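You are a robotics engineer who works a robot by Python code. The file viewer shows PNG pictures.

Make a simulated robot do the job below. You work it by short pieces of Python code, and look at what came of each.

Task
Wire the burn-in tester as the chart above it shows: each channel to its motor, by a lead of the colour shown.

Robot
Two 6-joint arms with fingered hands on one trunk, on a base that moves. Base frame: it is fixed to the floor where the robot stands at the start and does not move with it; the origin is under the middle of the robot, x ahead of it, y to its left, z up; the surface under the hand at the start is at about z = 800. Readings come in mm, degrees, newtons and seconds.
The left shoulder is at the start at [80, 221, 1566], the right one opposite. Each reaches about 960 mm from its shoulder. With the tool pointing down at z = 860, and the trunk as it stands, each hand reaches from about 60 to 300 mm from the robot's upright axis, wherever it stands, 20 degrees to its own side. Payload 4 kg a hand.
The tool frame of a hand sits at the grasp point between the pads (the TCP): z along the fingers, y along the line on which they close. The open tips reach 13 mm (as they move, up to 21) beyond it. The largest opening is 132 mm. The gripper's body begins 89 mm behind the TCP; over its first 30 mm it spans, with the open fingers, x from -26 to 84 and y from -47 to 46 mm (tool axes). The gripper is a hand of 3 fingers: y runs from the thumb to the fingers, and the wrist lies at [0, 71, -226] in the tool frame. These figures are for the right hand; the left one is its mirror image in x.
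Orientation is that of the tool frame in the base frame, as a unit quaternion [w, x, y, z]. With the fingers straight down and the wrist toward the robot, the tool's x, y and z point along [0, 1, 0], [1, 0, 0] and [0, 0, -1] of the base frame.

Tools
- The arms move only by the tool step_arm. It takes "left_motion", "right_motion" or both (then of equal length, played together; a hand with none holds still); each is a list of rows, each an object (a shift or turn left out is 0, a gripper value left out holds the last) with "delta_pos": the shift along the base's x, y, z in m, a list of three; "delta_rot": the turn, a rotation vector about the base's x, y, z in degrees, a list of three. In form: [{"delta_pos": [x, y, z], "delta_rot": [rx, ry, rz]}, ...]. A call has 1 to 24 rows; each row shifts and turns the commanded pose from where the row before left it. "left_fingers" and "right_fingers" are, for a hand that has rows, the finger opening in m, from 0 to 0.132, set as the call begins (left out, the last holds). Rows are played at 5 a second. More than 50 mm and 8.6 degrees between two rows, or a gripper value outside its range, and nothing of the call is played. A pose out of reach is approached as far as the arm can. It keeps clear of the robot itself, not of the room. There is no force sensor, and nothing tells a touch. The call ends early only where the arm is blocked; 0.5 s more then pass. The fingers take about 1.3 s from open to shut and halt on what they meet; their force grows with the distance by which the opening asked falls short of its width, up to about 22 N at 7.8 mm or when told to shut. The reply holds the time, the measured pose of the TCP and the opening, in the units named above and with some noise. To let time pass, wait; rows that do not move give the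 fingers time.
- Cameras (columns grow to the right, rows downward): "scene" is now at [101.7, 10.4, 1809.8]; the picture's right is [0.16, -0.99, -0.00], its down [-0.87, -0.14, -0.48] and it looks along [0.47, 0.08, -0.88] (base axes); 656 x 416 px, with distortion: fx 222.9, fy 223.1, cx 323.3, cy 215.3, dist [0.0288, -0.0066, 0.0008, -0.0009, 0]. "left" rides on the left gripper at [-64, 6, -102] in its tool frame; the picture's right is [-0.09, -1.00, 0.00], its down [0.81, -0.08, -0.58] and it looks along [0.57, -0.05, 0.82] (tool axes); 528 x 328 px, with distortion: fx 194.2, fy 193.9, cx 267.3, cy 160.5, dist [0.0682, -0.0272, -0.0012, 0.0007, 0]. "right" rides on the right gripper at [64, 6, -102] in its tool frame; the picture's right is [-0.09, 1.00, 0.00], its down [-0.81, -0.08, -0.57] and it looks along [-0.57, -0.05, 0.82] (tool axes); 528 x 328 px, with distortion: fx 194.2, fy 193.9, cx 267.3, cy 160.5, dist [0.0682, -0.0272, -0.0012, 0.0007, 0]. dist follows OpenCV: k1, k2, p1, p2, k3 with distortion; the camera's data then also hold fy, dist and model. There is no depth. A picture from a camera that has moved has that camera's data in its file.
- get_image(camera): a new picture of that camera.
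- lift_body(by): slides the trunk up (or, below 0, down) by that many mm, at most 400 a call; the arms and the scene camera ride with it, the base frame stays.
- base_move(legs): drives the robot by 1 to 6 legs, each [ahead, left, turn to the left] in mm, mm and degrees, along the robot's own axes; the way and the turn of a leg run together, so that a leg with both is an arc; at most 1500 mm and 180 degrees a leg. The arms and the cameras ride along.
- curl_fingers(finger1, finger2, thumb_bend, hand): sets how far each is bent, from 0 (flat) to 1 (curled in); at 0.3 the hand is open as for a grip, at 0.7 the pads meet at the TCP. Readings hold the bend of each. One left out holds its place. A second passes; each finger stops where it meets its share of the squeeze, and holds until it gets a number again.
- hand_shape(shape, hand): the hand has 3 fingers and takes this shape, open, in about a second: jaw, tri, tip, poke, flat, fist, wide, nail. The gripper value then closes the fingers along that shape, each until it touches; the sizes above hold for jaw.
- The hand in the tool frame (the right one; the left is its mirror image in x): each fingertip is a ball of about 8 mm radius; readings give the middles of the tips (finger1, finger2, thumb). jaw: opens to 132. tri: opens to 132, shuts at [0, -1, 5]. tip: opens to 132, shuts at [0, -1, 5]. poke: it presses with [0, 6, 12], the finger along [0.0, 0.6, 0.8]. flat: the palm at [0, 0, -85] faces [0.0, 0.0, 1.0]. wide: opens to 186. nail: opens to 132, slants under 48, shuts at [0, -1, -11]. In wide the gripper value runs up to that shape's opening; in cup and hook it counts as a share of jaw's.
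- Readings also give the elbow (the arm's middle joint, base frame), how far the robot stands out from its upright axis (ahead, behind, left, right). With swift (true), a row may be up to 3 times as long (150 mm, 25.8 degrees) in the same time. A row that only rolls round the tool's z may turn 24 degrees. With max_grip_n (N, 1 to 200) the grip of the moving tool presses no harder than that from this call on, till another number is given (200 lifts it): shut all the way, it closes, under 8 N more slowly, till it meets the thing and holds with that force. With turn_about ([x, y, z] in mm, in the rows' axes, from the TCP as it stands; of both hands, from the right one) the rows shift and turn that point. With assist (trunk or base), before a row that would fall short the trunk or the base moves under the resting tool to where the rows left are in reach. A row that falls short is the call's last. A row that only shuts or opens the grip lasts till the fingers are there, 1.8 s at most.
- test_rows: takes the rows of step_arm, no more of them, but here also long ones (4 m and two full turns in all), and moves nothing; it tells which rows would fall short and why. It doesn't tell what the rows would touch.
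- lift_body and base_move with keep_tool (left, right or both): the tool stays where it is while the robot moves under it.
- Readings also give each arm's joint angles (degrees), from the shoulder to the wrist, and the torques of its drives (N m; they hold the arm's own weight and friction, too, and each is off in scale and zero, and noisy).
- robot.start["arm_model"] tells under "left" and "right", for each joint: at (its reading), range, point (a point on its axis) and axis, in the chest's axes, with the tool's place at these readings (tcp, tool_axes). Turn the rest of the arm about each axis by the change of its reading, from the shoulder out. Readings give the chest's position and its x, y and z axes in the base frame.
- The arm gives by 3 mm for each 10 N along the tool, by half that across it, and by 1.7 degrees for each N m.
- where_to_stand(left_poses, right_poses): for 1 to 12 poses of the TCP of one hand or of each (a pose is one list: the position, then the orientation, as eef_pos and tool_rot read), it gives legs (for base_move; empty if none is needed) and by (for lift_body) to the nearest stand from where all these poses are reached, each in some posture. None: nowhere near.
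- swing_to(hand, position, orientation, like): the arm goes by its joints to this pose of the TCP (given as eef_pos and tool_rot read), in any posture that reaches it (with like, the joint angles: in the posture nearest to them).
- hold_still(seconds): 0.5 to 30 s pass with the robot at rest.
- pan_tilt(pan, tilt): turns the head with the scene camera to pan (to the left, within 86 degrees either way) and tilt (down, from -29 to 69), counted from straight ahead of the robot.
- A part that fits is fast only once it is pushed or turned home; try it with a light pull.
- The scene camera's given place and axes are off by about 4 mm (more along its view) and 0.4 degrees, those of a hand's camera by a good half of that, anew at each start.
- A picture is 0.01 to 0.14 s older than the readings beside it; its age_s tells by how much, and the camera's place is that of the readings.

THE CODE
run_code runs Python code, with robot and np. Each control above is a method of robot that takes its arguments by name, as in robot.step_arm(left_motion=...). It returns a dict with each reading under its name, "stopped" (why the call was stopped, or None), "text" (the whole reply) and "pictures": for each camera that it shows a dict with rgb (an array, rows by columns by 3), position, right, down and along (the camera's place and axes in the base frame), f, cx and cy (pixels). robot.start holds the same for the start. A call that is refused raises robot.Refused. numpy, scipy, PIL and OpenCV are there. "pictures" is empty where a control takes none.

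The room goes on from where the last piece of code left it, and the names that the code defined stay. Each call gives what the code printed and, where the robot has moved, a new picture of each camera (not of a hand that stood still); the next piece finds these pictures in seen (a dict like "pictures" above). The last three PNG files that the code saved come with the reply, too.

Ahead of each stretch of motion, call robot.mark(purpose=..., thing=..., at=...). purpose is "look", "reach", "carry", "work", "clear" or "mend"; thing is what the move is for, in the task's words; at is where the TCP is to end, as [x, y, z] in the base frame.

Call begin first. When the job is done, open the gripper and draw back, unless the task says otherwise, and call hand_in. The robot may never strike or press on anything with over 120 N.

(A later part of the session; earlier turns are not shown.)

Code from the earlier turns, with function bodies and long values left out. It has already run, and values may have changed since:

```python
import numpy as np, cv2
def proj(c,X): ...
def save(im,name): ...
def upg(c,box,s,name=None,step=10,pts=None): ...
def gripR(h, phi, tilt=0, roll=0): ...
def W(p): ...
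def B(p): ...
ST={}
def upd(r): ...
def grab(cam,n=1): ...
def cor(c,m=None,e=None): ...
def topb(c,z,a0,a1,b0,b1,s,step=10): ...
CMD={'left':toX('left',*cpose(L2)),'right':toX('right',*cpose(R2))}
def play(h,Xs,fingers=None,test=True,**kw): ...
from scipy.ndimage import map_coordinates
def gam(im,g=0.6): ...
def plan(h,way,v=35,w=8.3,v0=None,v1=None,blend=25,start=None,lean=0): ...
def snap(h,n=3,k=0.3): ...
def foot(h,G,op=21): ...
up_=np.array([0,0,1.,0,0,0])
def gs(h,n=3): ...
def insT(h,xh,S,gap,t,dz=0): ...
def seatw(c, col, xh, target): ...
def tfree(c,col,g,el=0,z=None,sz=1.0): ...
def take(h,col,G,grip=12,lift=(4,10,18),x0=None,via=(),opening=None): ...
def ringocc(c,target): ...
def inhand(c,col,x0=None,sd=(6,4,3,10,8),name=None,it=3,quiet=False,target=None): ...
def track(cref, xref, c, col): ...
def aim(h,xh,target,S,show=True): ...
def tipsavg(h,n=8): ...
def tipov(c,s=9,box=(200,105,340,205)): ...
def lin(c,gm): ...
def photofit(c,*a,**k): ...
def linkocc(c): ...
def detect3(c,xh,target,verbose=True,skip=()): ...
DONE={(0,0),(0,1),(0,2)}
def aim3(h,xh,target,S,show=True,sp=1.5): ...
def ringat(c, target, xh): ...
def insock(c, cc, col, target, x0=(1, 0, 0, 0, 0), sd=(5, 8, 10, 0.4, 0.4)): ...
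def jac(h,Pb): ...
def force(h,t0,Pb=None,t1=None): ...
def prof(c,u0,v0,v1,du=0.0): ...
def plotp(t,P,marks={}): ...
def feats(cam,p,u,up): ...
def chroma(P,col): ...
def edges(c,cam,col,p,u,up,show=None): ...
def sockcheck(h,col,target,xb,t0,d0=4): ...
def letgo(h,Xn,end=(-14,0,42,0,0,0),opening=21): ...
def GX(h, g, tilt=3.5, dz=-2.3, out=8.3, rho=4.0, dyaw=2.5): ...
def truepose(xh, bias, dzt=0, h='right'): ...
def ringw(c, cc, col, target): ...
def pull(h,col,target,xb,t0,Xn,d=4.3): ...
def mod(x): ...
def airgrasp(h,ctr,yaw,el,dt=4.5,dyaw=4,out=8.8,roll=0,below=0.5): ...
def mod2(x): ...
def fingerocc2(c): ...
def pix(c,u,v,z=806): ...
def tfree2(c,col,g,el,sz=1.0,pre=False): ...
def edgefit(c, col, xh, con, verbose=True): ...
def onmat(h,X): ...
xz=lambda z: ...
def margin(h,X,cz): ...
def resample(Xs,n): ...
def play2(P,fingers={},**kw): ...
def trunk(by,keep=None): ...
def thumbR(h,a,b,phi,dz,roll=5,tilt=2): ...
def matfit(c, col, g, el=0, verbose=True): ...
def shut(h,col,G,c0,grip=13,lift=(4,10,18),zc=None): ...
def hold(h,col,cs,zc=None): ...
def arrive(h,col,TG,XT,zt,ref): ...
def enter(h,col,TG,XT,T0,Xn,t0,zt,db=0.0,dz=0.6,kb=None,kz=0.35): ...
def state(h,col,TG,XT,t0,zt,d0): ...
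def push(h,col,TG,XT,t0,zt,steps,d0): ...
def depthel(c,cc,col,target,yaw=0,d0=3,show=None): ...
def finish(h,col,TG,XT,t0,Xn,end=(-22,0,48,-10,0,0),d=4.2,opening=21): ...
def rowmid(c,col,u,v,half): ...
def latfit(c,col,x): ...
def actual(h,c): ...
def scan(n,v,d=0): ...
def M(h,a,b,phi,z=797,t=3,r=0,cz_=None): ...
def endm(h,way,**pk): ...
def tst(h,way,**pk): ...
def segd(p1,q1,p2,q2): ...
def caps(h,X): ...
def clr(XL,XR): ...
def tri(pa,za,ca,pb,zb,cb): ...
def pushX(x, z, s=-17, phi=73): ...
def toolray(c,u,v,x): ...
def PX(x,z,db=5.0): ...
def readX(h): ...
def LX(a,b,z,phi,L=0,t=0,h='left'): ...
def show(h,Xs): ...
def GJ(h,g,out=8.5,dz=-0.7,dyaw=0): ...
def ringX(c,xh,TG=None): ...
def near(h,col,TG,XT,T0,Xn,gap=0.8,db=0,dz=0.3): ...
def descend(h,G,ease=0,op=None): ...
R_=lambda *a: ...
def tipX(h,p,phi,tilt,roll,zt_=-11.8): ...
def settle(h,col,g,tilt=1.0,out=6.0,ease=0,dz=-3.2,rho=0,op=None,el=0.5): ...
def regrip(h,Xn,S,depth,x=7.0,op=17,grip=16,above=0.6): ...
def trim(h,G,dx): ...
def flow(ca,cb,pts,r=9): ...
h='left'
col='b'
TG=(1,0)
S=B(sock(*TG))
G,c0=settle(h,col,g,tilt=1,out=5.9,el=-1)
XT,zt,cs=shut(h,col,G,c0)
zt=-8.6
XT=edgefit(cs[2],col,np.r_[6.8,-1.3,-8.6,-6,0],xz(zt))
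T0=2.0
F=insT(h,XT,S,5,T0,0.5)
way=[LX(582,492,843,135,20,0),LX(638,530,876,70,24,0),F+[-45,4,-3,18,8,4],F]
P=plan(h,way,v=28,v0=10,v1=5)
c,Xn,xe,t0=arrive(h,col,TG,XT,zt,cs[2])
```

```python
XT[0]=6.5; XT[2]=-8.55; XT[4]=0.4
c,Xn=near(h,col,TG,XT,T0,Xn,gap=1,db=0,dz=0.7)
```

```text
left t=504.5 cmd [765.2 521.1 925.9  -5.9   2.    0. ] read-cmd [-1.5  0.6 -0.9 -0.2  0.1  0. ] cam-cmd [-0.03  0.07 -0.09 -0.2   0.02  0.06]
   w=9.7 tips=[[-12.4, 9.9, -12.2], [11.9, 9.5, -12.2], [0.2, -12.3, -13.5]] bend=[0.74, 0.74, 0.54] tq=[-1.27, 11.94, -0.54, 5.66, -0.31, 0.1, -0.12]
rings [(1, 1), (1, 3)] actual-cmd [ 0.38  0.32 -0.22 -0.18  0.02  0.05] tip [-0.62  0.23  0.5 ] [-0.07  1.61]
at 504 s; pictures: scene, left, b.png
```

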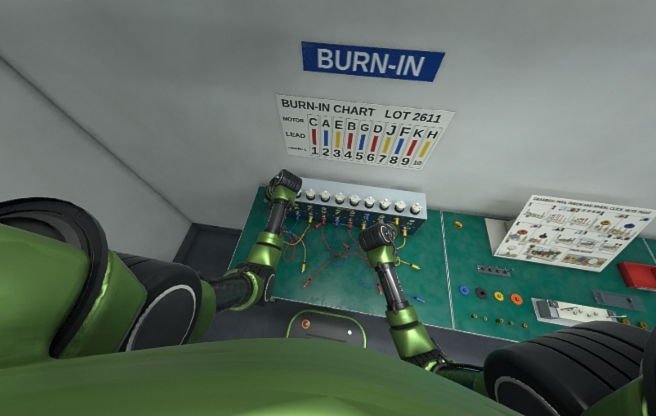

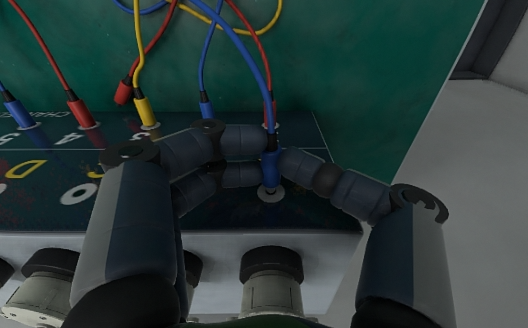

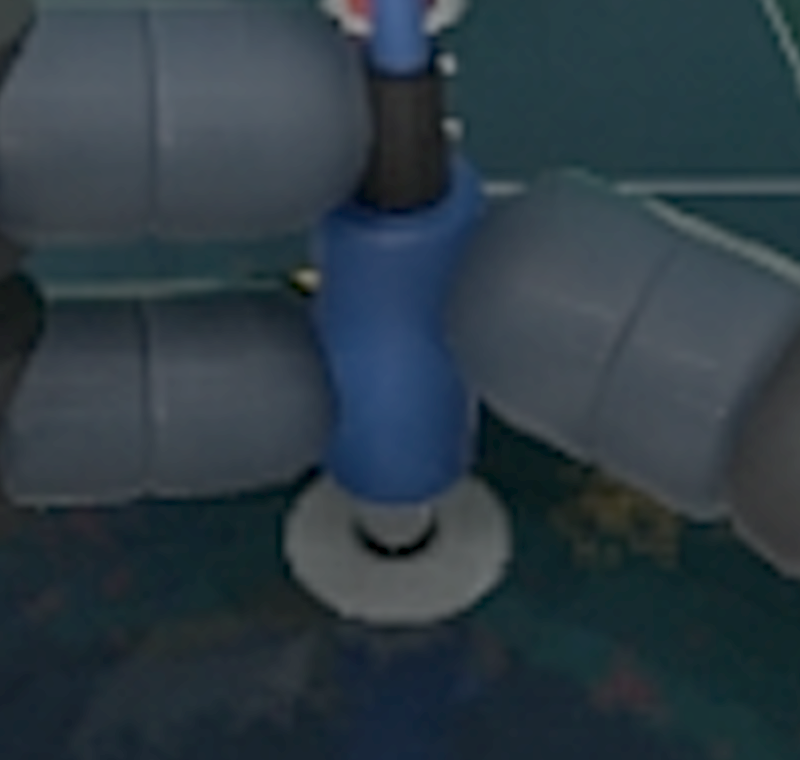

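```python
c,Xn,x=push(h,col,TG,XT,t0,zt,[(1.5,0,0.1),(3.2,0,0.2)],2)
```

```text
left t=505.3 cmd [768.4 521.1 926.1  -5.9   2.    0. ] read-cmd [-2.2  0.2 -0.7 -0.1 -0.   0.1] cam-cmd [-1.98  0.41 -0.02 -0.16  0.07  0.19]
   w=9.7 tips=[[-12.4, 9.9, -12.2], [11.9, 9.5, -12.2], [0.2, -12.3, -13.5]] bend=[0.74, 0.74, 0.54] tq=[-0.81, 14.22, 0.47, 5.51, -0.12, 0.88, 0.05]
rings [(1, 1), (1, 3)] actual [767.6 521.3 925.8  -6.    2.1   0.1] -cmd [-0.8  0.2 -0.3 -0.1  0.1  0.1]
force by hand [ 2.6 -0.7  0.8] resid [-0.01 -1.8   0.5   0.01 -0.01  0.06]
edges: depth 1.4 el 1.6 resid [ 0.1  -0.28  0.01] front only 1.1
tip [1.34 0.12 0.62] [0.01 1.68]
edgefit [ 6.15 -1.3  -8.48 -6.    1.16] tip z -8.1 [ 0.07 -0.24  0.02 -0.  ]
at 505 s; pictures: scene, b.png
```

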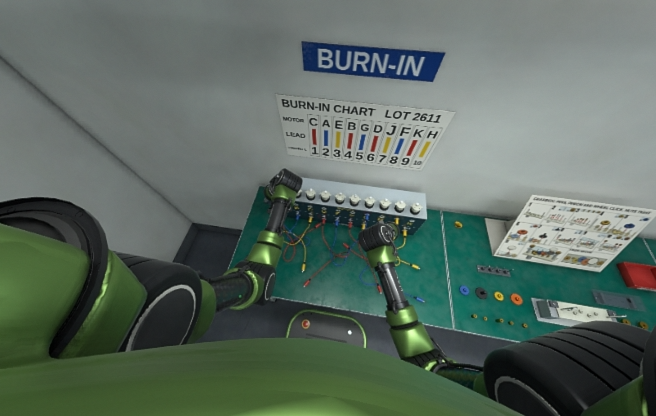

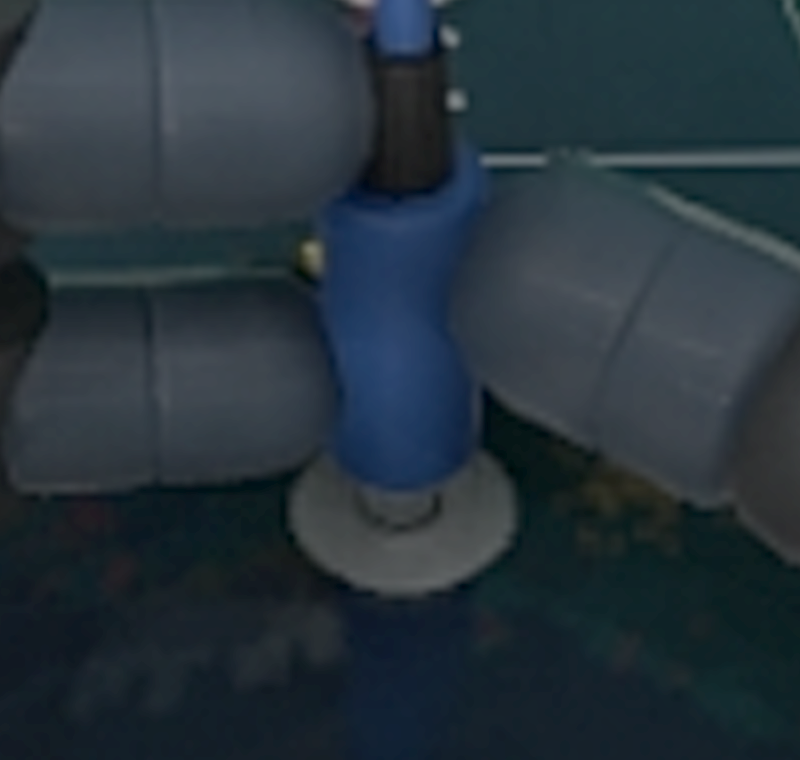

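```python
c,Xn,x=push(h,col,TG,XT,t0,zt,[(2,0,-0.1),(4,0,-0.1),(5.8,0,-0.1)],5.5)
```

```text
left t=506.3 cmd [774.2 521.1 926.   -5.9   2.    0. ] read-cmd [-4.6  0.4 -1.1 -0.1 -0.2  0. ] cam-cmd [-4.94 -0.49 -0.09 -0.11 -0.15  0.05]
   w=9.7 tips=[[-12.4, 9.9, -12.2], [11.9, 9.5, -12.2], [0.2, -12.3, -13.5]] bend=[0.74, 0.74, 0.54] tq=[-1.33, 17.2, -0.24, 6.31, -0.09, 1.73, 0.55]
rings [(1, 1), (1, 3)] actual [770.8 521.1 925.3  -6.    1.9   0.1] -cmd [-3.4  0.  -0.7 -0.1 -0.1  0.1]
force by hand [ 7.1 -0.8  0.6] resid [ 0.19 -2.16  0.7   0.01  0.09 -0.05]
edges: depth 3.8 el 1.6 resid [ 0.07 -0.2   0.01] front only 3.5
tip [ 4.58 -0.03  0.  ] [0.01 1.45]
edgefit [ 5.79 -1.3  -8.57 -6.    0.3 ] tip z -8.5 [ 0.05 -0.17  0.01 -0.  ]
at 506 s; pictures: scene, b.png
```

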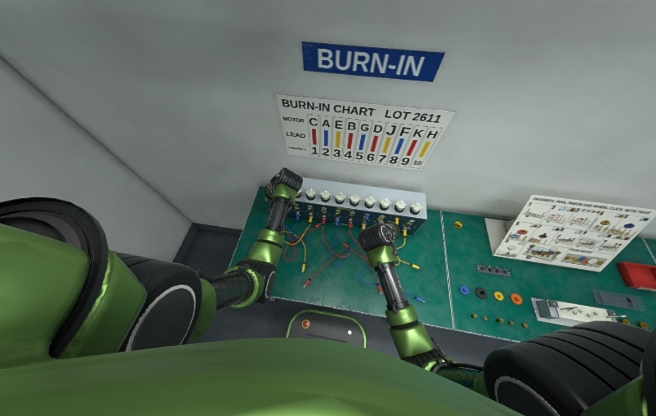

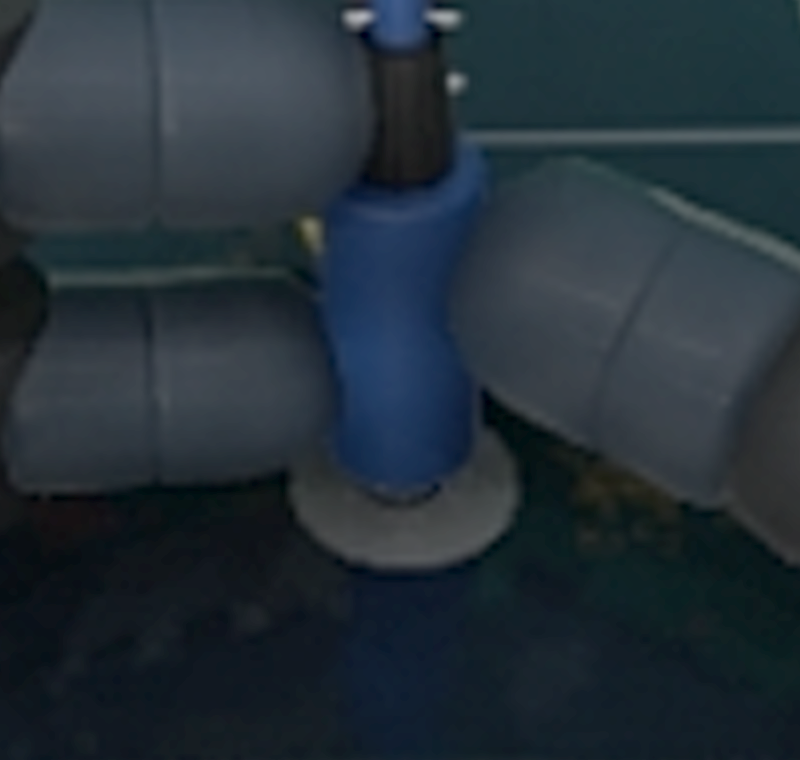

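```python
c,Xn,x=push(h,col,TG,XT,t0,zt,[(2,0,0.2),(4,0,0.4),(6.2,0,0.5)],8); seatw(c,col,XT+[-1,0,0,0,0],TG)
```

```text
left t=507.3 cmd [780.4 521.1 926.5  -5.9   2.    0. ] read-cmd [-6.3 -0.  -1.9 -0.1 -0.3  0.2] cam-cmd [-2.8   1.09 -1.67 -0.14 -0.24  0.23]
   w=9.4 tips=[[-12.4, 9.9, -12.2], [11.9, 9.5, -12.2], [0.2, -12.3, -13.5]] bend=[0.74, 0.74, 0.54] tq=[-1.83, 20.03, -1.19, 7.74, -0.43, 2.44, 0.8]
rings [(1, 3), (1, 1)] actual [776.2 521.  925.3  -5.9   1.8   0.1] -cmd [-4.2 -0.  -1.2 -0.  -0.2  0.1]
force by hand [ 9.9 -0.4  3.2] resid [ 0.7  -2.04  0.91  0.09  0.05 -0.01]
edges: depth 7.9 el 0.7 resid [ 0.04 -0.13  0.01] front only 7.8
tip [ 9.99 -0.07 -0.02] [0.09 1.37]
edgefit [ 4.76 -1.3  -8.55 -6.    0.55] tip z -8.4 [ 0.05 -0.15  0.01 -0.  ]
ring shows 3.68 mm
at 507 s; pictures: scene, left, b.png
```

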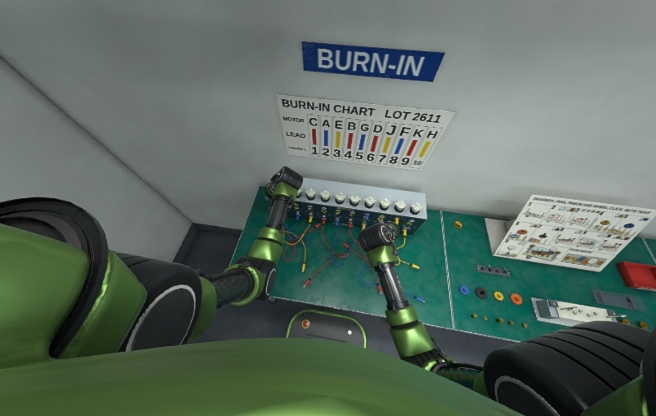

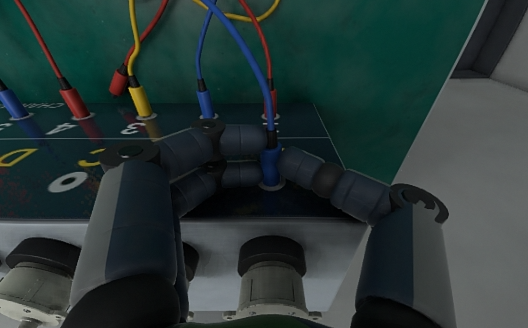

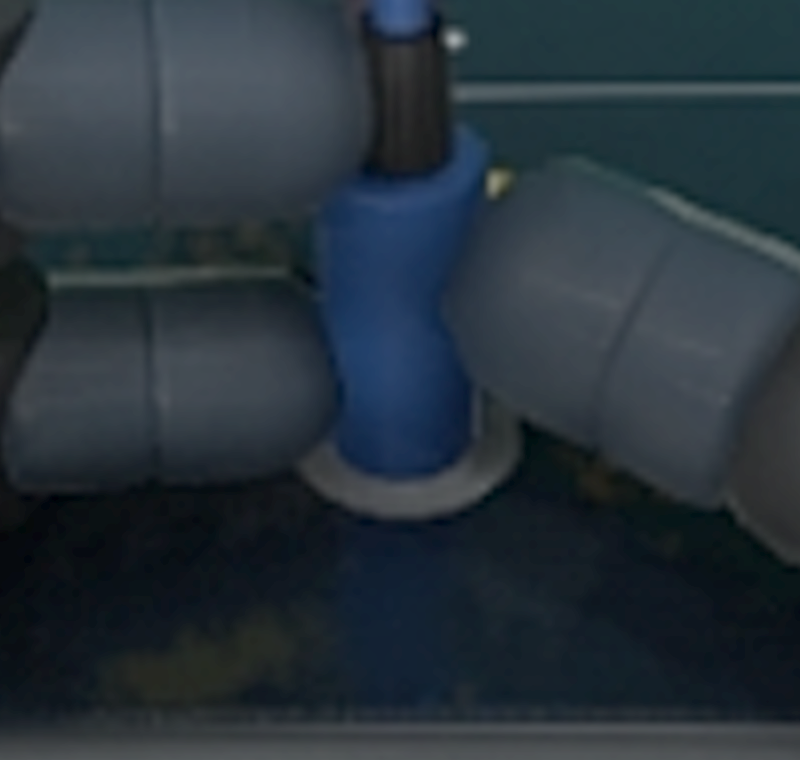

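```python
XT[0]=5.0
c,Xn2,x=pull(h,col,TG,XT,t0,Xn,d=3.2); w=seatw(c,col,XT,TG)
if x is not None and x[0]>7.4 and w<4.4:
    DONE.add(TG); letgo(h,Xn2,(-30,0,38,0,4,0),21); print('let go')
```

```text
left t=508.0 cmd [773.  521.  924.5  -5.9   2.    0. ] read-cmd [ 1.3  1.2 -0.1 -0.2 -0.   0.1] cam-cmd [ 1.98 -0.14  0.08 -0.19  0.05  0.14]
   w=9.4 tips=[[-12.4, 9.9, -12.2], [11.9, 9.5, -12.2], [0.2, -12.3, -13.5]] bend=[0.74, 0.74, 0.54] tq=[-1.03, 9.96, -0.27, 4.59, 0.19, -0.27, -0.21]
rings [(1, 3), (1, 1)] actual [775.5 521.  925.   -6.    2.1   0.1] -cmd [ 2.5 -0.   0.5 -0.2  0.1  0.1]
force by hand [-2.2 -1.8  0.3] resid [-0.06 -0.58  0.14 -0.03  0.11 -0.11]
edges: depth 8.5 el 2.3 resid [ 0.04 -0.13  0.01] front only 8.3
ring shows 3.64 mm
let go
at 510 s; pictures: scene, left, b.png
```

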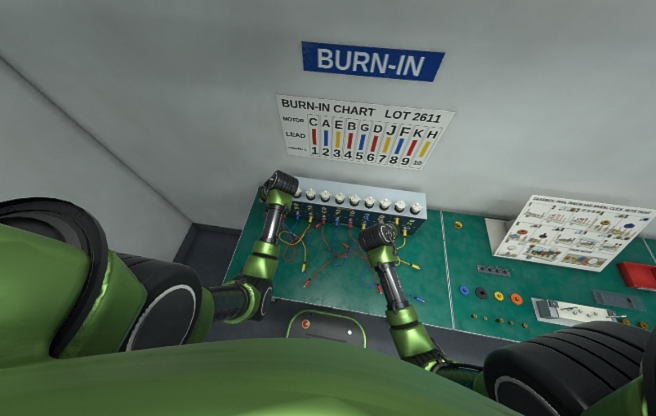

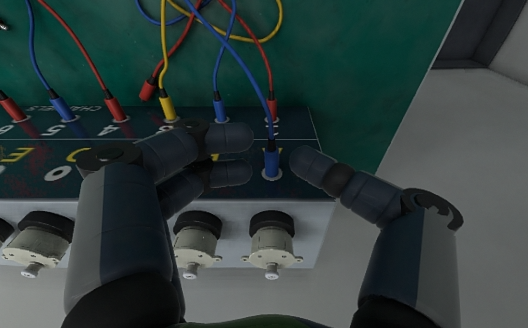

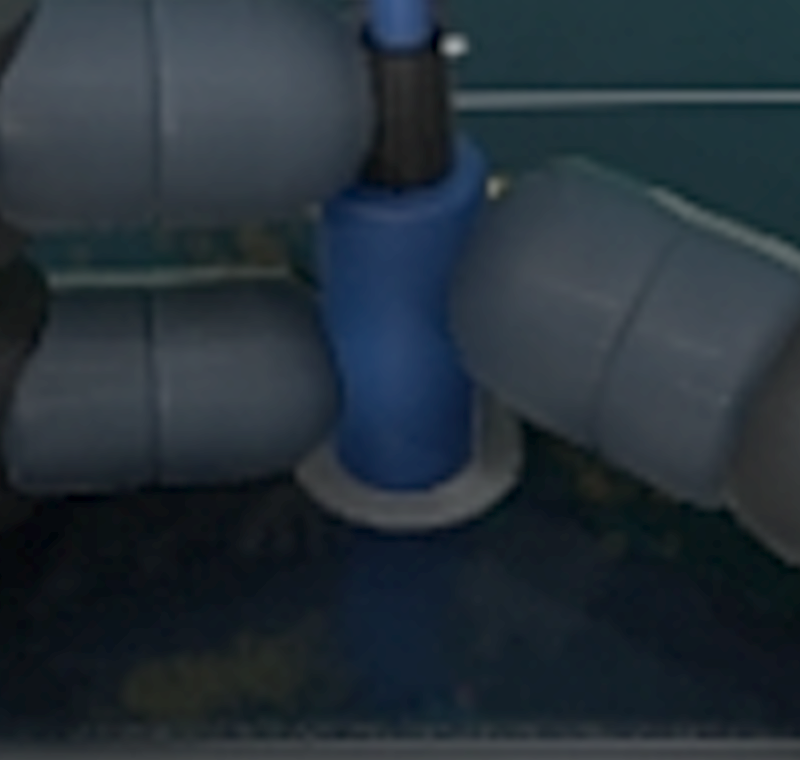

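```python
H=LX(655,475,905,-5,6,0)
P=plan(h,[[700,510,955,-5,8,0],H],v=32); assert show(h,P)
robot.mark(purpose='mend',thing='red lead of channel 1: hook its loop to draw the fallen plug out',at=W([610,465,805]).round().tolist())
play(h,P)
cl3=snap(h,8); save(gam(topb(cor(cl3),803,540,760,330,620,5,step=20),0.7),'a.png')
```

```text
6 rows, margins [23, 23, 23, 24, 24, 24, 24] err 0.0
left t=511.7 cmd [655.  475.  905.   -5.    6.    0.7] read-cmd [ 0.   1.5 -0.  -0.1 -0.   0. ] cam-cmd [ 0.72  1.83 -0.19 -0.22 -0.13  0.03]
   w=21.1 tips=[[-12.2, 18.5, -11.1], [12.5, 17.4, -10.9], [0.0, -19.4, -11.9]] bend=[0.7, 0.7, 0.48] tq=[-0.28, 5.93, 0.02, 4.91, -0.2, 0.17, -0.11]
at 512 s; pictures: scene, left, a.png
```

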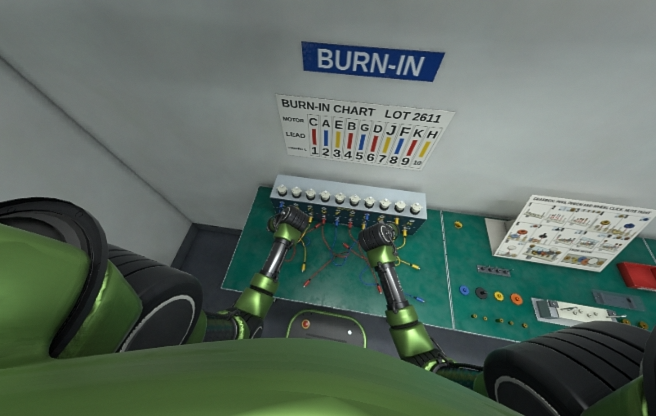

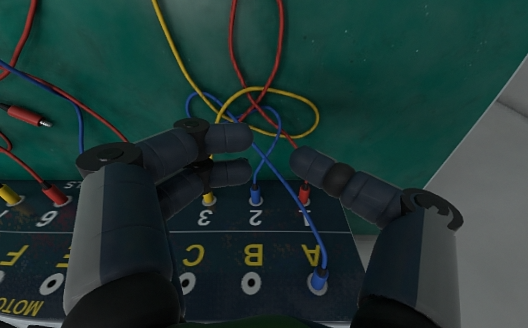

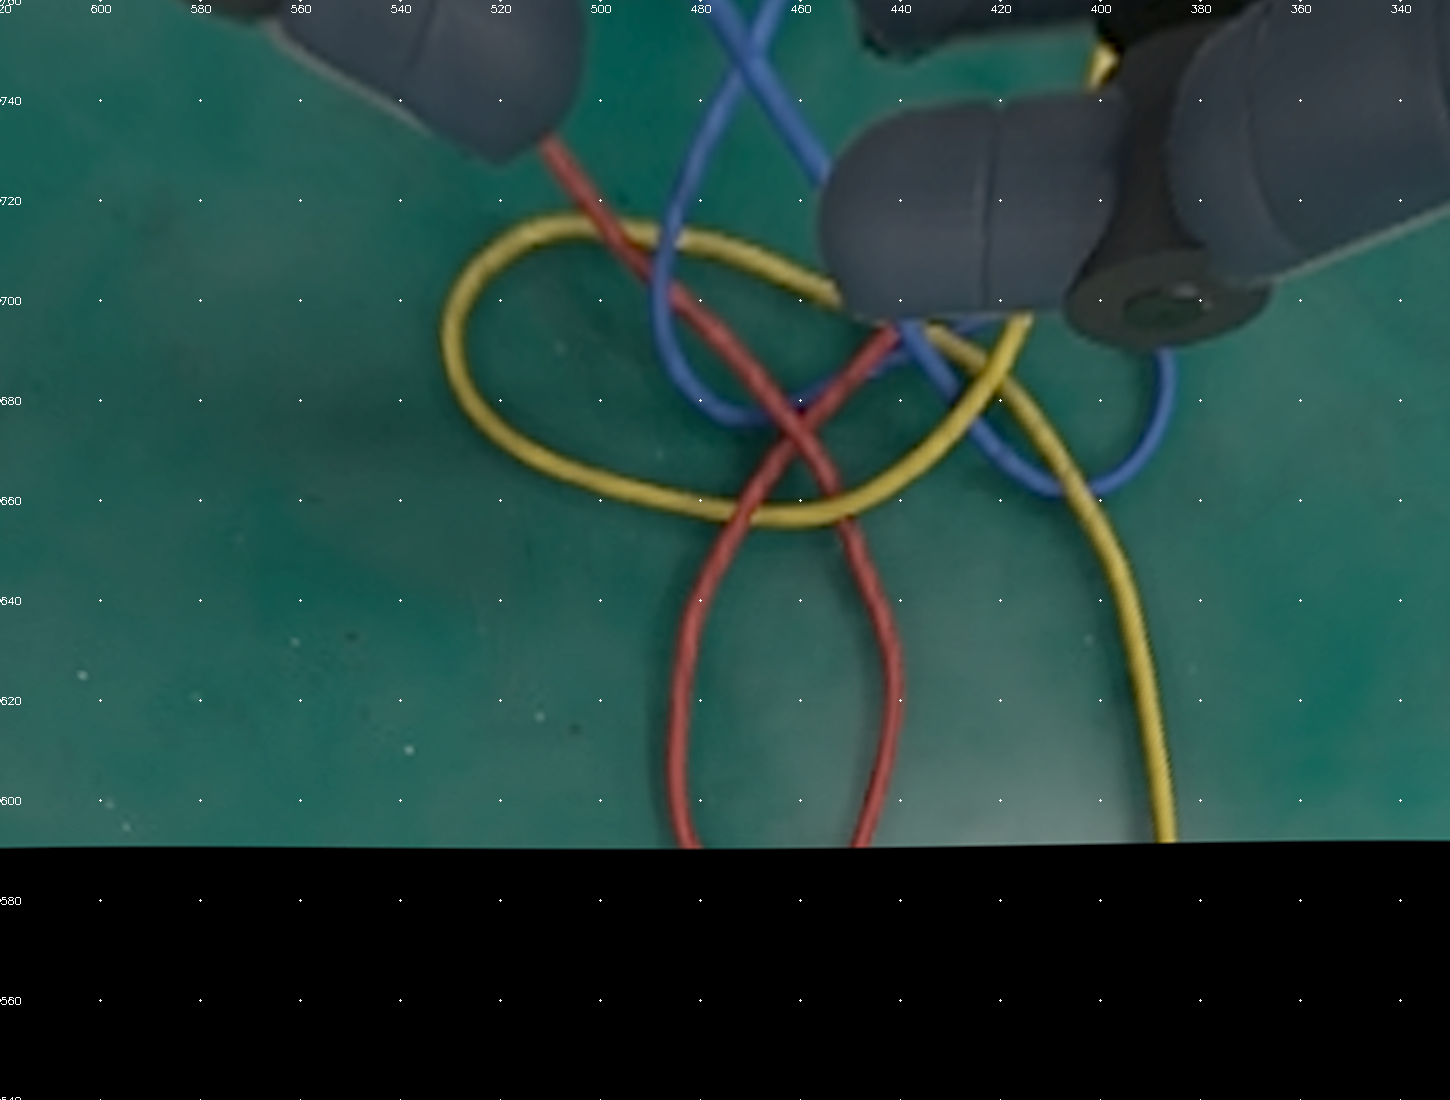

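```python
def hookX(h,p,phi,tilt,roll,tip): return np.r_[np.array(p,float)-gripR(h,phi,tilt,roll)@np.array(tip,float),phi,tilt,roll]
tip=np.array([-12,43,4.]); H=hookX(h,[601,464,835],-3,14,8,tip); print(H, H[:3]+gripR(h,*H[3:])@[0,-43,4], H[:3]+gripR(h,*H[3:])@[12,43,4])
P=plan(h,[H],v=25); assert show(h,P); play(h,P,fingers=70)
c=snap(h,5); print(ST['left_fingertips'])
```

```text
[613.84 505.02 847.7   -3.    14.     8.  ] [617.06 548.03 849.84] [624.21 461.97 840.75]
5 rows, margins [24, 26, 29, 32, 34, 35] err 0.0
left t=513.2 cmd [613.8 505.  847.7  -3.   14.    8. ] read-cmd [-1.4 -0.4  0.7 -0.  -0.2 -0.3] cam-cmd [-0.93 -1.02 -0.48 -0.04 -0.19 -0.17]
   w=70.1 tips=[[-12.3, 43.2, 4.5], [12.1, 42.8, 4.1], [0.0, -44.5, 4.0]] bend=[0.49, 0.49, 0.48] tq=[-0.96, 2.61, -0.14, 4.95, -0.38, 0.12, -0.11]
[[-12.3, 43.2, 4.5], [12.1, 42.8, 4.1], [0.0, -44.5, 4.0]]
at 513 s; pictures: scene, left
```

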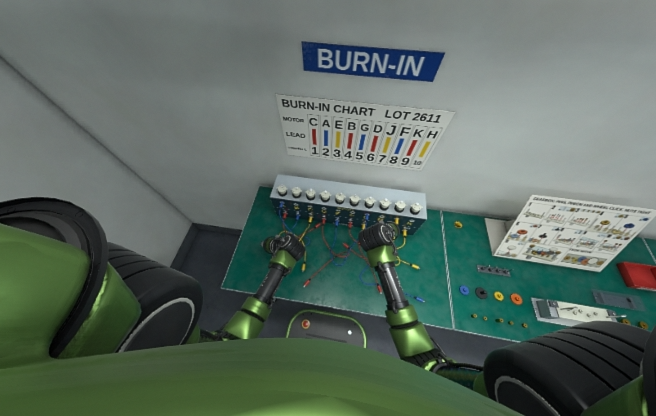

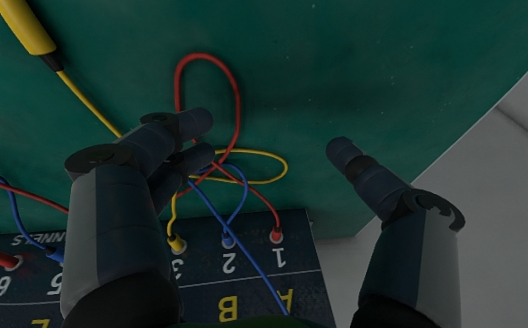

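```python
tip=np.array([-12.2,43,4.4]); HK=lambda a,b,z=807.4,ph=-3: hookX(h,[a,b,z],ph,14,8,tip)
P=plan(h,[HK(603,464,812),HK(598,464),HK(535,466)],v=14,v0=12,v1=7,blend=3); assert show(h,P); play(h,P)
c=snap(h,5,k=0); save(gam(topb(cor(c),803,480,800,340,600,4,step=20),0.7),'a.png')
```

```text
8 rows, margins [35, 36, 38, 38, 38, 38, 37, 37, 37] err 0.0
left t=515.4 cmd [547.9 507.  820.5  -3.   14.    8. ] read-cmd [ 4.3  0.3  0.9  0.7  0.8 -0.1] cam-cmd [ 5.84 -0.05  3.22  0.69  0.87 -0.09]
   w=70.1 tips=[[-11.2, 40.1, 4.1], [12.1, 42.8, 4.1], [0.0, -44.5, 4.0]] bend=[0.51, 0.49, 0.48] tq=[-1.31, -8.61, -0.61, 0.72, 0.97, -1.42, -1.35]
at 516 s; pictures: scene, left, a.png
```

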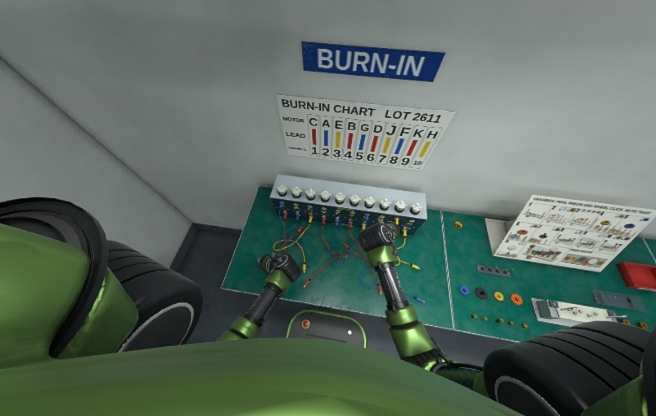

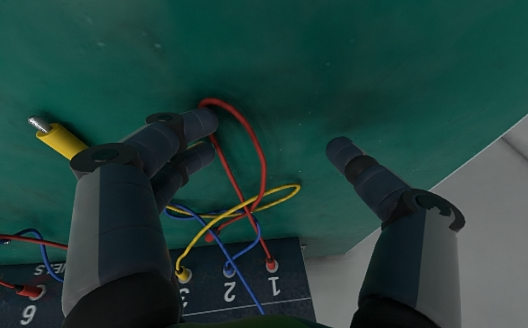

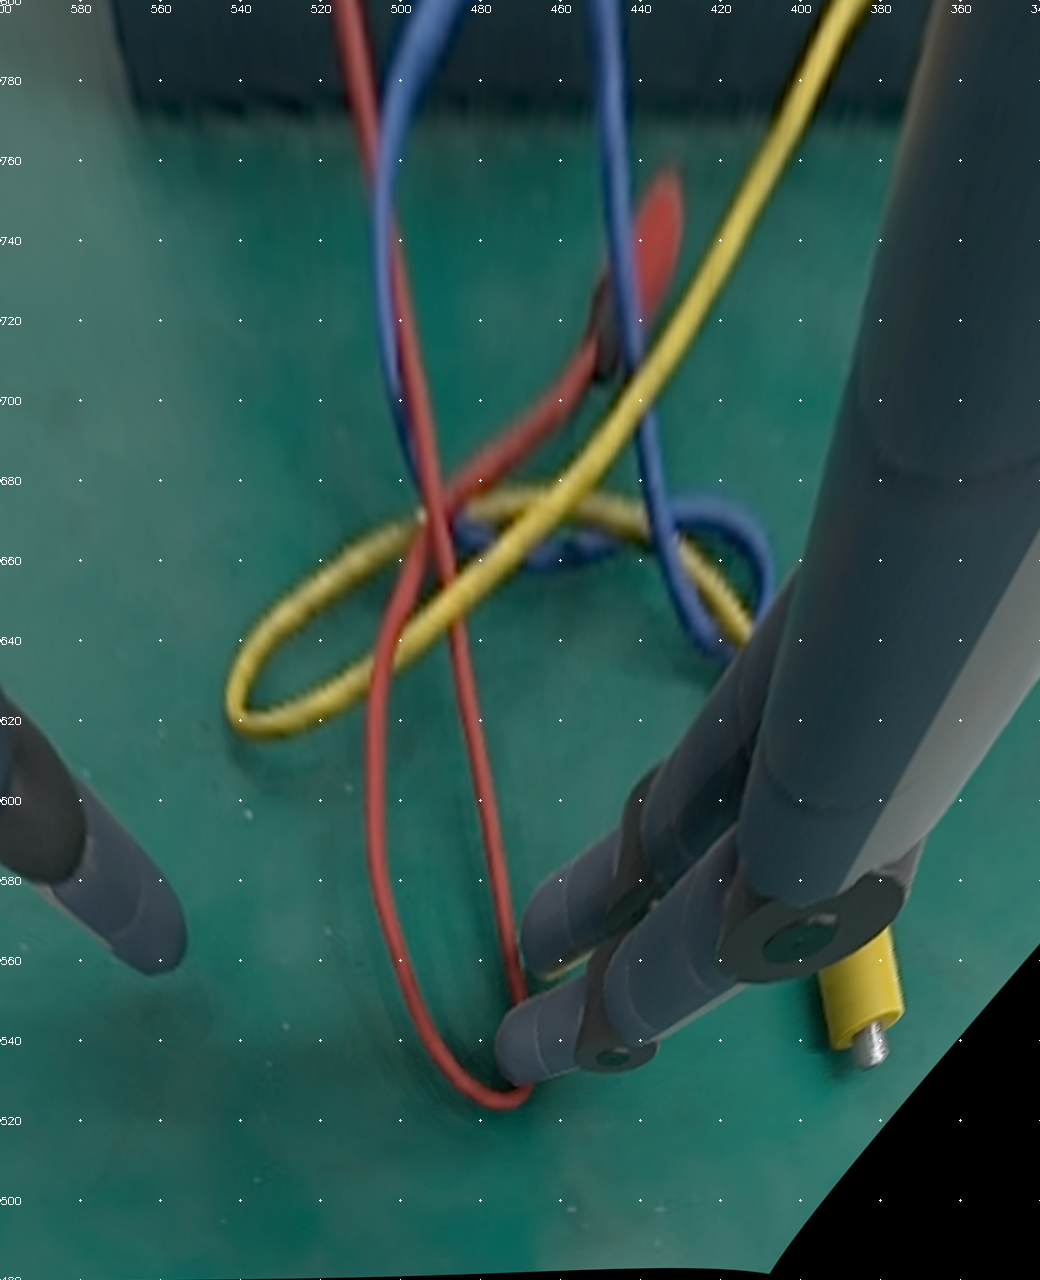

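```python
force(h,[-0.96,2.61,-0.14,4.95,-0.38,0.12,-0.11],np.array([540,466,802.]))
c=gs(h,8); save(gam(upg(c,(150,80,330,300),6,step=0),0.6),'a.png')
```

```text
force by hand [-10.2  -1.5  -3.5] resid [ 0.    3.65 -0.39 -0.04  0.03 -0.13]
left t=515.4 cmd [547.9 507.  820.5  -2.5  14.6   7.9] read-cmd [ 4.3  0.3  0.9  0.3  0.2 -0. ] cam-cmd [ 5.84 -0.05  3.22  0.2   0.28 -0.03]
   w=70.1 tips=[[-11.2, 40.1, 4.1], [12.1, 42.8, 4.1], [0.0, -44.5, 4.0]] bend=[0.51, 0.49, 0.48] tq=[-1.31, -8.61, -0.61, 0.72, 0.97, -1.42, -1.35]
at 516 s; pictures: a.png
```

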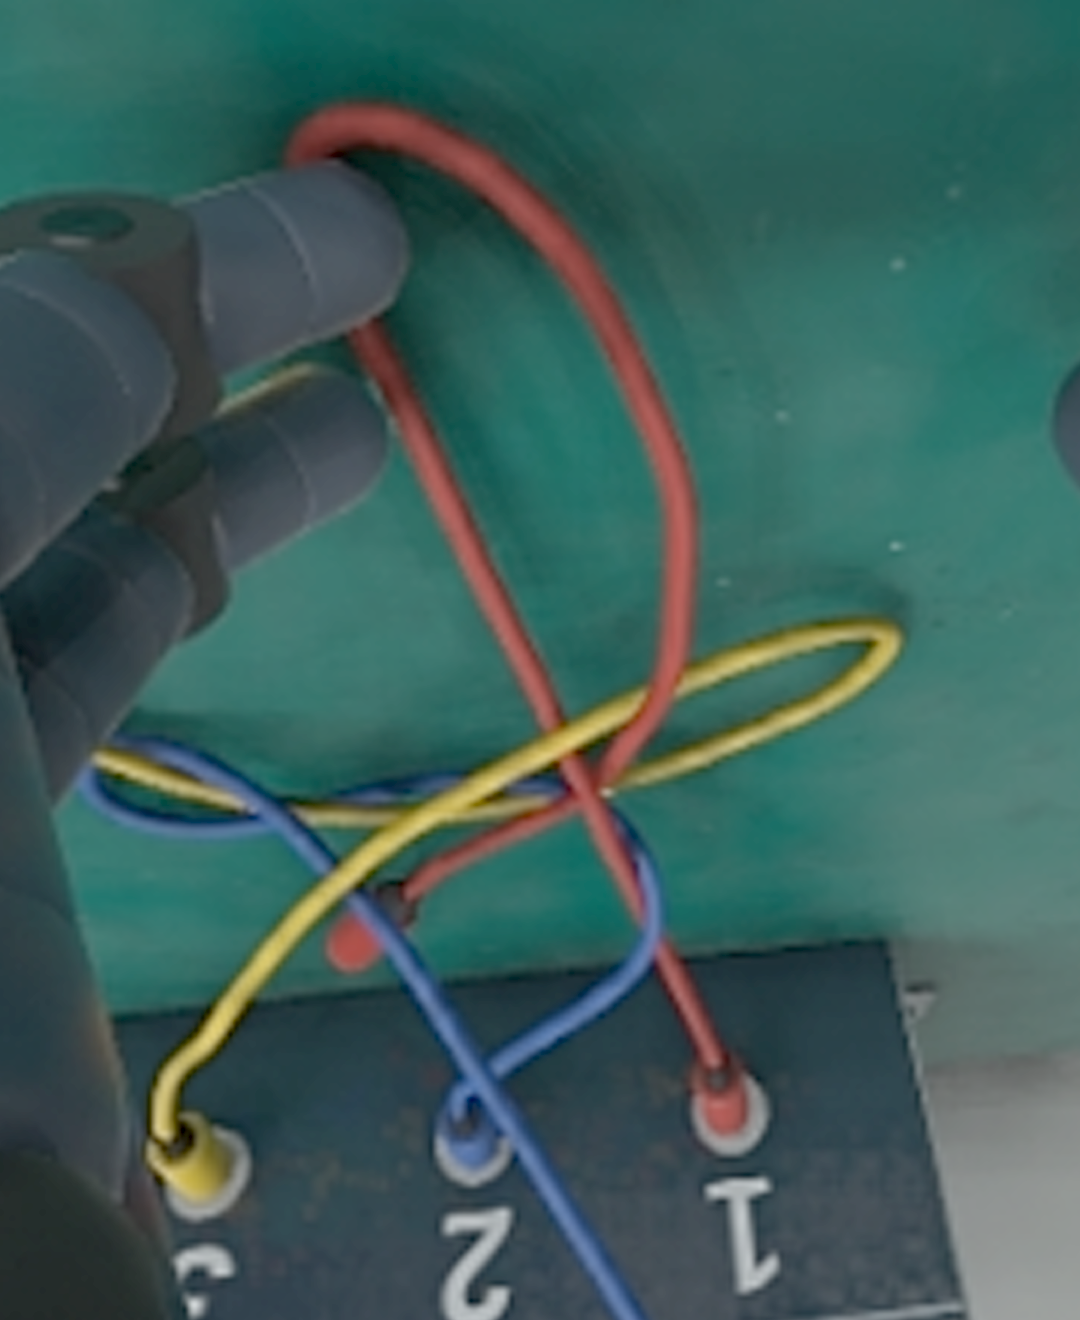

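```python
X=CMD[h].copy()
H=np.array([605,505,845,-3,4,0.])
P=plan(h,[X+[9,0,3,0,0,0],X+[16,0,20,0,0,0],H],v=18,v0=6,v1=8,blend=5); assert show(h,P); play(h,P[:3]); play(h,P[2:],fingers=24)
c=snap(h,6); save(gam(topb(cor(c),803,500,760,380,600,5,step=20),0.7),'a.png')
```

```text
6 rows, margins [37, 37, 36, 35, 34, 33, 32] err 0.0
left t=518.3 cmd [605. 505. 845.  -3.   4.   0.] read-cmd [-0.1 -1.4 -0.6 -0.2 -0.5  0.1] cam-cmd [ 0.11 -0.18  0.21 -0.15 -0.58  0.11]
   w=24.6 tips=[[-12.0, 19.7, -9.1], [11.4, 21.3, -10.3], [0.0, -21.0, -11.9]] bend=[0.68, 0.68, 0.48] tq=[-0.34, 4.12, -0.56, 4.42, -0.19, 0.0, -0.12]
at 518 s; pictures: scene, left, a.png
```

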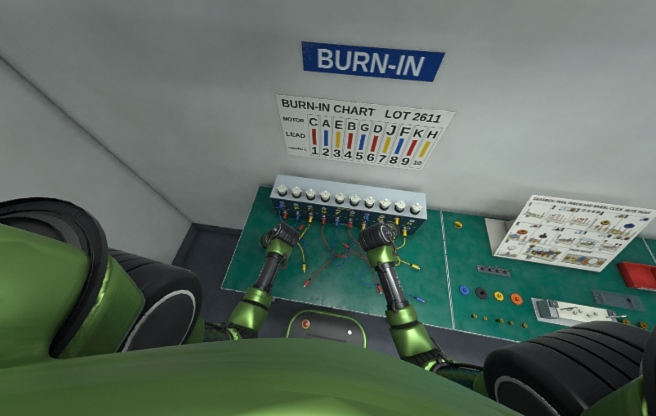

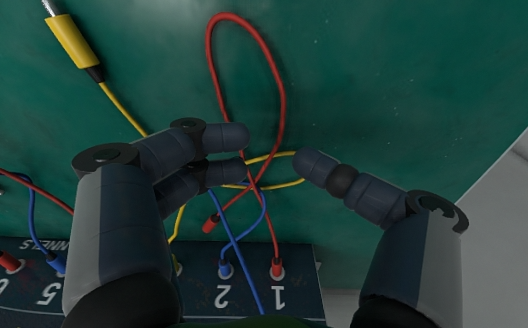

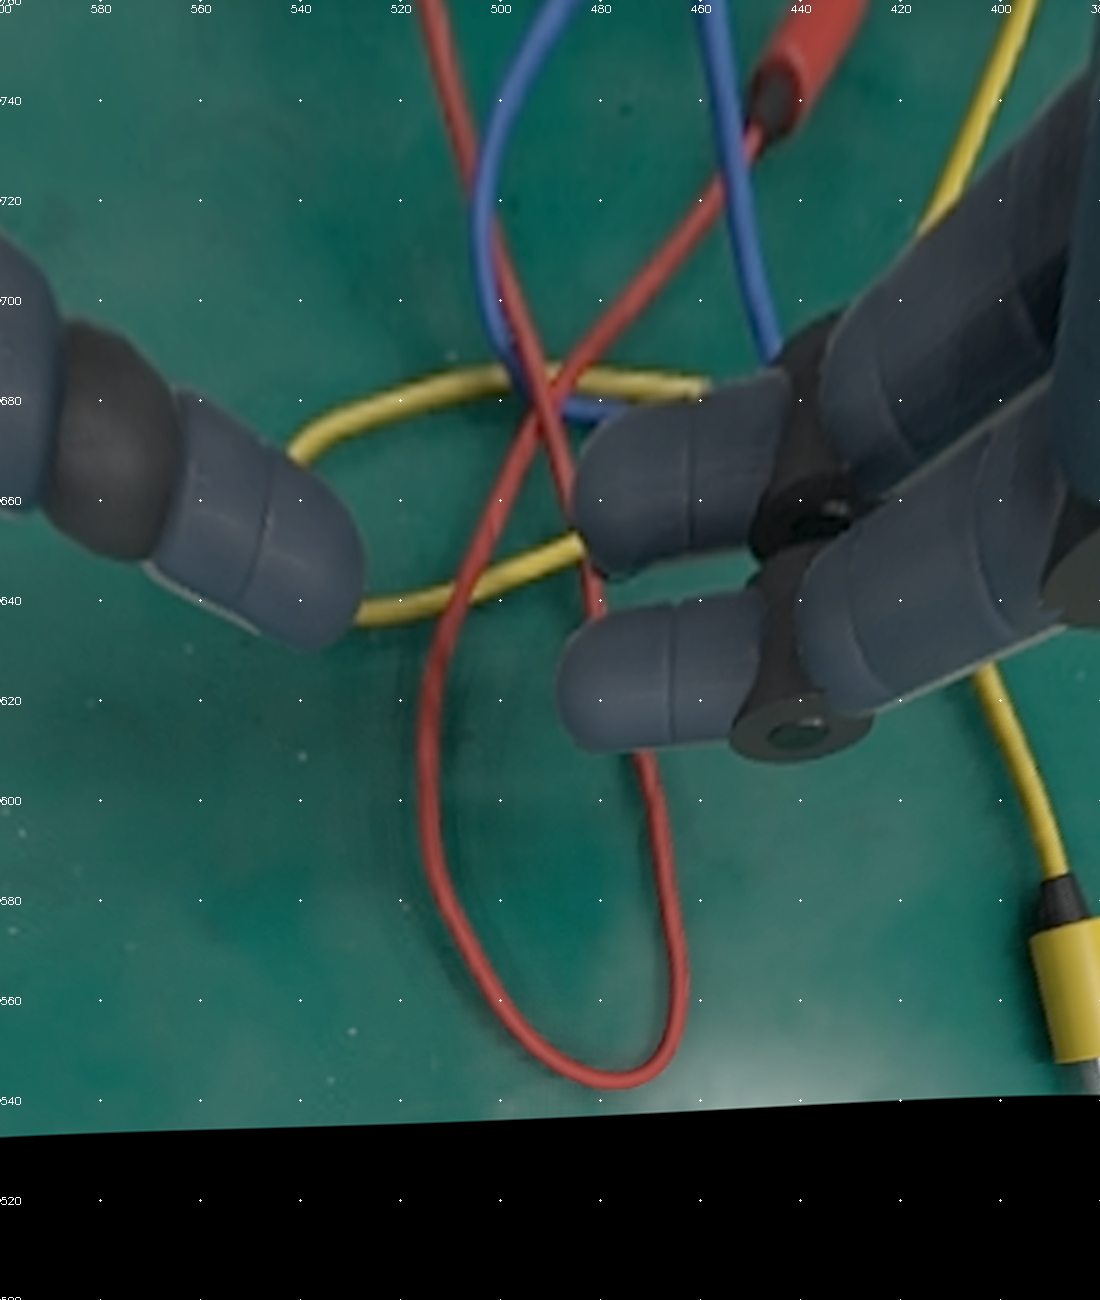

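```python
cc=cor(c); o=B(np.array(cc['position'])); print(o)
def cordw(c,a,b0,z=803,colr='r',half=7):
    cc=cor(c); bs=np.arange(b0-half,b0+half,0.05)
    pr=[]
    for da in (-1.5,-0.75,0,0.75,1.5):
        uv=np.array([np.ravel(proj(cc,W([a+da,b,z]))) for b in bs[::4]]); u=np.interp(bs,bs[::4],uv[:,0]); v=np.interp(bs,bs[::4],uv[:,1])
        rgb=np.array([map_coordinates(c['rgb'][...,k].astype(float),[v,u],order=3) for k in range(3)]).T
        ch=rgb[:,0]-0.5*rgb[:,1] if colr=='r' else rgb[:,0]
        k=np.argmax(ch); bgl=np.median(ch[:30]); bgr=np.median(ch[-30:]); hi=np.percentile(ch[k-25:k+25],40)
        l=k-np.argmax(ch[:k][::-1]<(hi+bgl)/2); r=k+np.argmax(ch[k:]<(hi+bgr)/2); pr.append([(bs[l]+bs[r])/2,bs[r]-bs[l]])
    pr=np.array(pr); sl=np.polyfit([-1.5,-0.75,0,0.75,1.5],pr[:,0],1)[0]
    return pr[:,0].mean(),pr[:,1].mean()/np.hypot(1,sl)
for a,b in [(565,464),(580,465),(595,468),(570,507),(585,513),(600,515),(612,515),(625,513),(650,503),(660,499)]:
    m,w=cordw(c,a,b); w/=np.hypot(1,(m-o[1])/(o[2]-803)); print(a,round(m,1),round(w,2))
```

```text
[535.6  501.4  941.86]
565 463.9 3.24
580 466.1 3.36
595 468.1 3.47
570 505.8 3.59
585 512.5 3.76
600 514.4 3.91
612 514.5 3.99
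625 513.2 4.05
650 504.0 3.91
660 499.8 4.15
at 518 s; pictures: none, as the robot has not moved
```

```python
G=np.array([604,513.5,797.3,-3,0,0.])
robot.mark(purpose='mend',thing='red lead of channel 1: pinch its cord',at=W(G[:3]).round().tolist())
play(h,plan(h,[G+up_*14,G],v=16,v1=5,blend=6),fingers=20)
c0=gs(h,4)
upd(robot.step_arm(left_motion=[{'delta_pos':[0,0,0]}],left_fingers=0.0,max_grip_n=8))
c1=gs(h,4); save(np.hstack([gam(upg(q,(190,40,350,260),4,step=0),0.7) for q in (c0,c1)]),'a.png')
```

```text
left t=520.0 cmd [604.  513.5 797.3  -3.    0.    0. ] read-cmd [-0.1  0.3  0.9 -0.3 -0.2 -0.2] cam-cmd [-0.04 -0.43  1.32 -0.18 -0.16  0.03]
   w=20.9 tips=[[-11.7, 18.1, -11.7], [12.0, 18.4, -10.4], [0.3, -19.1, -12.2]] bend=[0.7, 0.7, 0.48] tq=[-1.71, 3.0, -0.77, 3.08, 0.46, -0.01, -0.14]
left t=521.4 cmd [604.  513.5 797.3  -3.    0.    0. ] read-cmd [ 0.4 -0.   1.1 -0.3 -0.2 -0.2] cam-cmd [ 0.37 -0.44  1.07 -0.19 -0.16 -0.03]
   w=0.0 tips=[[-11.5, 5.3, -10.1], [12.3, 4.7, -10.2], [0.0, -8.3, -11.9]] bend=[0.75, 0.76, 0.59] tq=[-0.89, 3.3, 0.33, 2.9, 0.45, 0.22, -0.16]
at 522 s; pictures: scene, left, a.png
```

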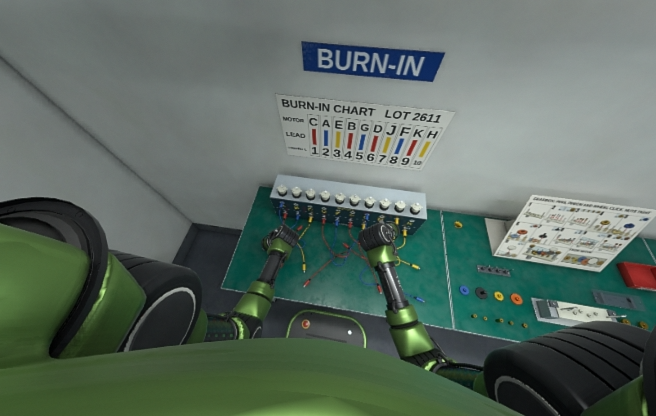

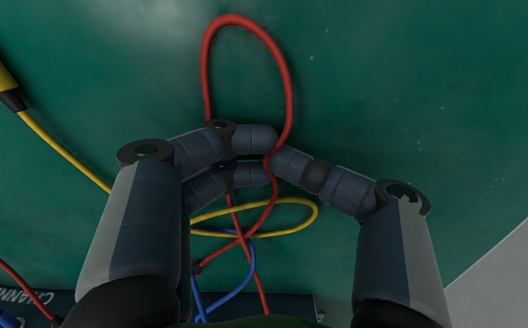

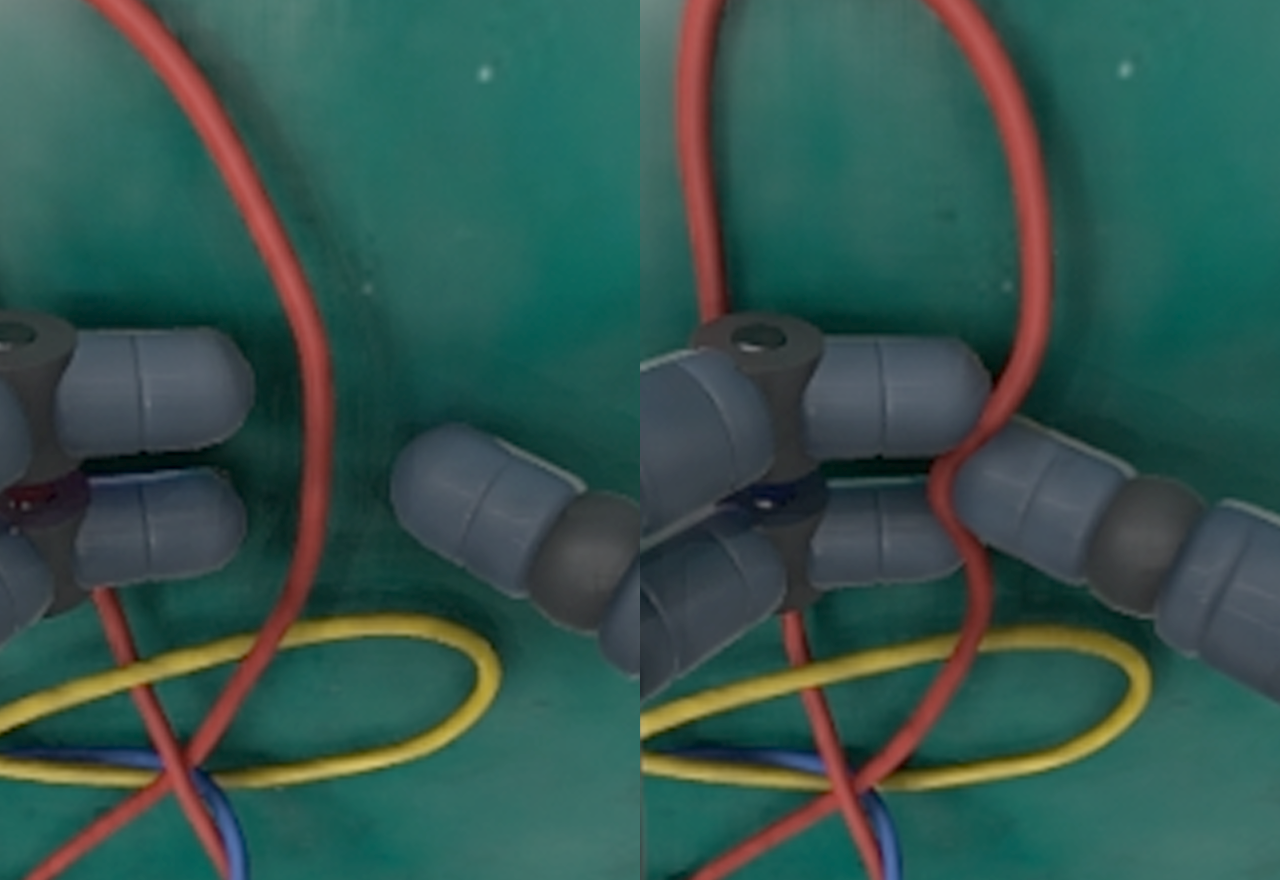

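```python
robot.mark(purpose='mend',thing='red lead of channel 1: draw its plug out onto the free mat',at=W([480,495,812]).round().tolist())
Y=LX(535,505,816,55,14,0)
P=plan(h,[G+[-8,0,10,3,0,0],Y],v=14,v0=6,v1=8,blend=8); assert show(h,P)
P2=plan(h,[LX(495,497,816,105,20,0),LX(482,492,812,150,8,0)],v=12,start=Y); print(show(h,P2))
play(h,P); c=gs(h,5); cs_=grab('scene',6)
save(gam(topb(cor(c),803,470,800,380,620,4,step=20),0.7),'a.png')
```

```text
9 rows, margins [36, 34, 31, 28, 25, 23, 21, 19, 17, 16] err 0.0
12 rows, margins [16, 14, 13, 13, 14, 16, 17, 16, 15, 14, 13, 13, 14] err 0.0
True
left t=524.2 cmd [535.  505.  816.   55.    9.8 -10. ] read-cmd [-0.3  1.  -0.6 -0.2 -0.   0.5] cam-cmd [ 0.08  0.16  0.8  -0.2  -0.1   0.45]
   w=0.0 tips=[[-12.3, 5.2, -10.6], [12.3, 4.7, -10.2], [-0.5, -5.4, -13.1]] bend=[0.76, 0.76, 0.6] tq=[-0.22, 0.72, -0.19, 4.28, 0.1, -0.24, -0.14]
at 524 s; pictures: scene, left, a.png
```

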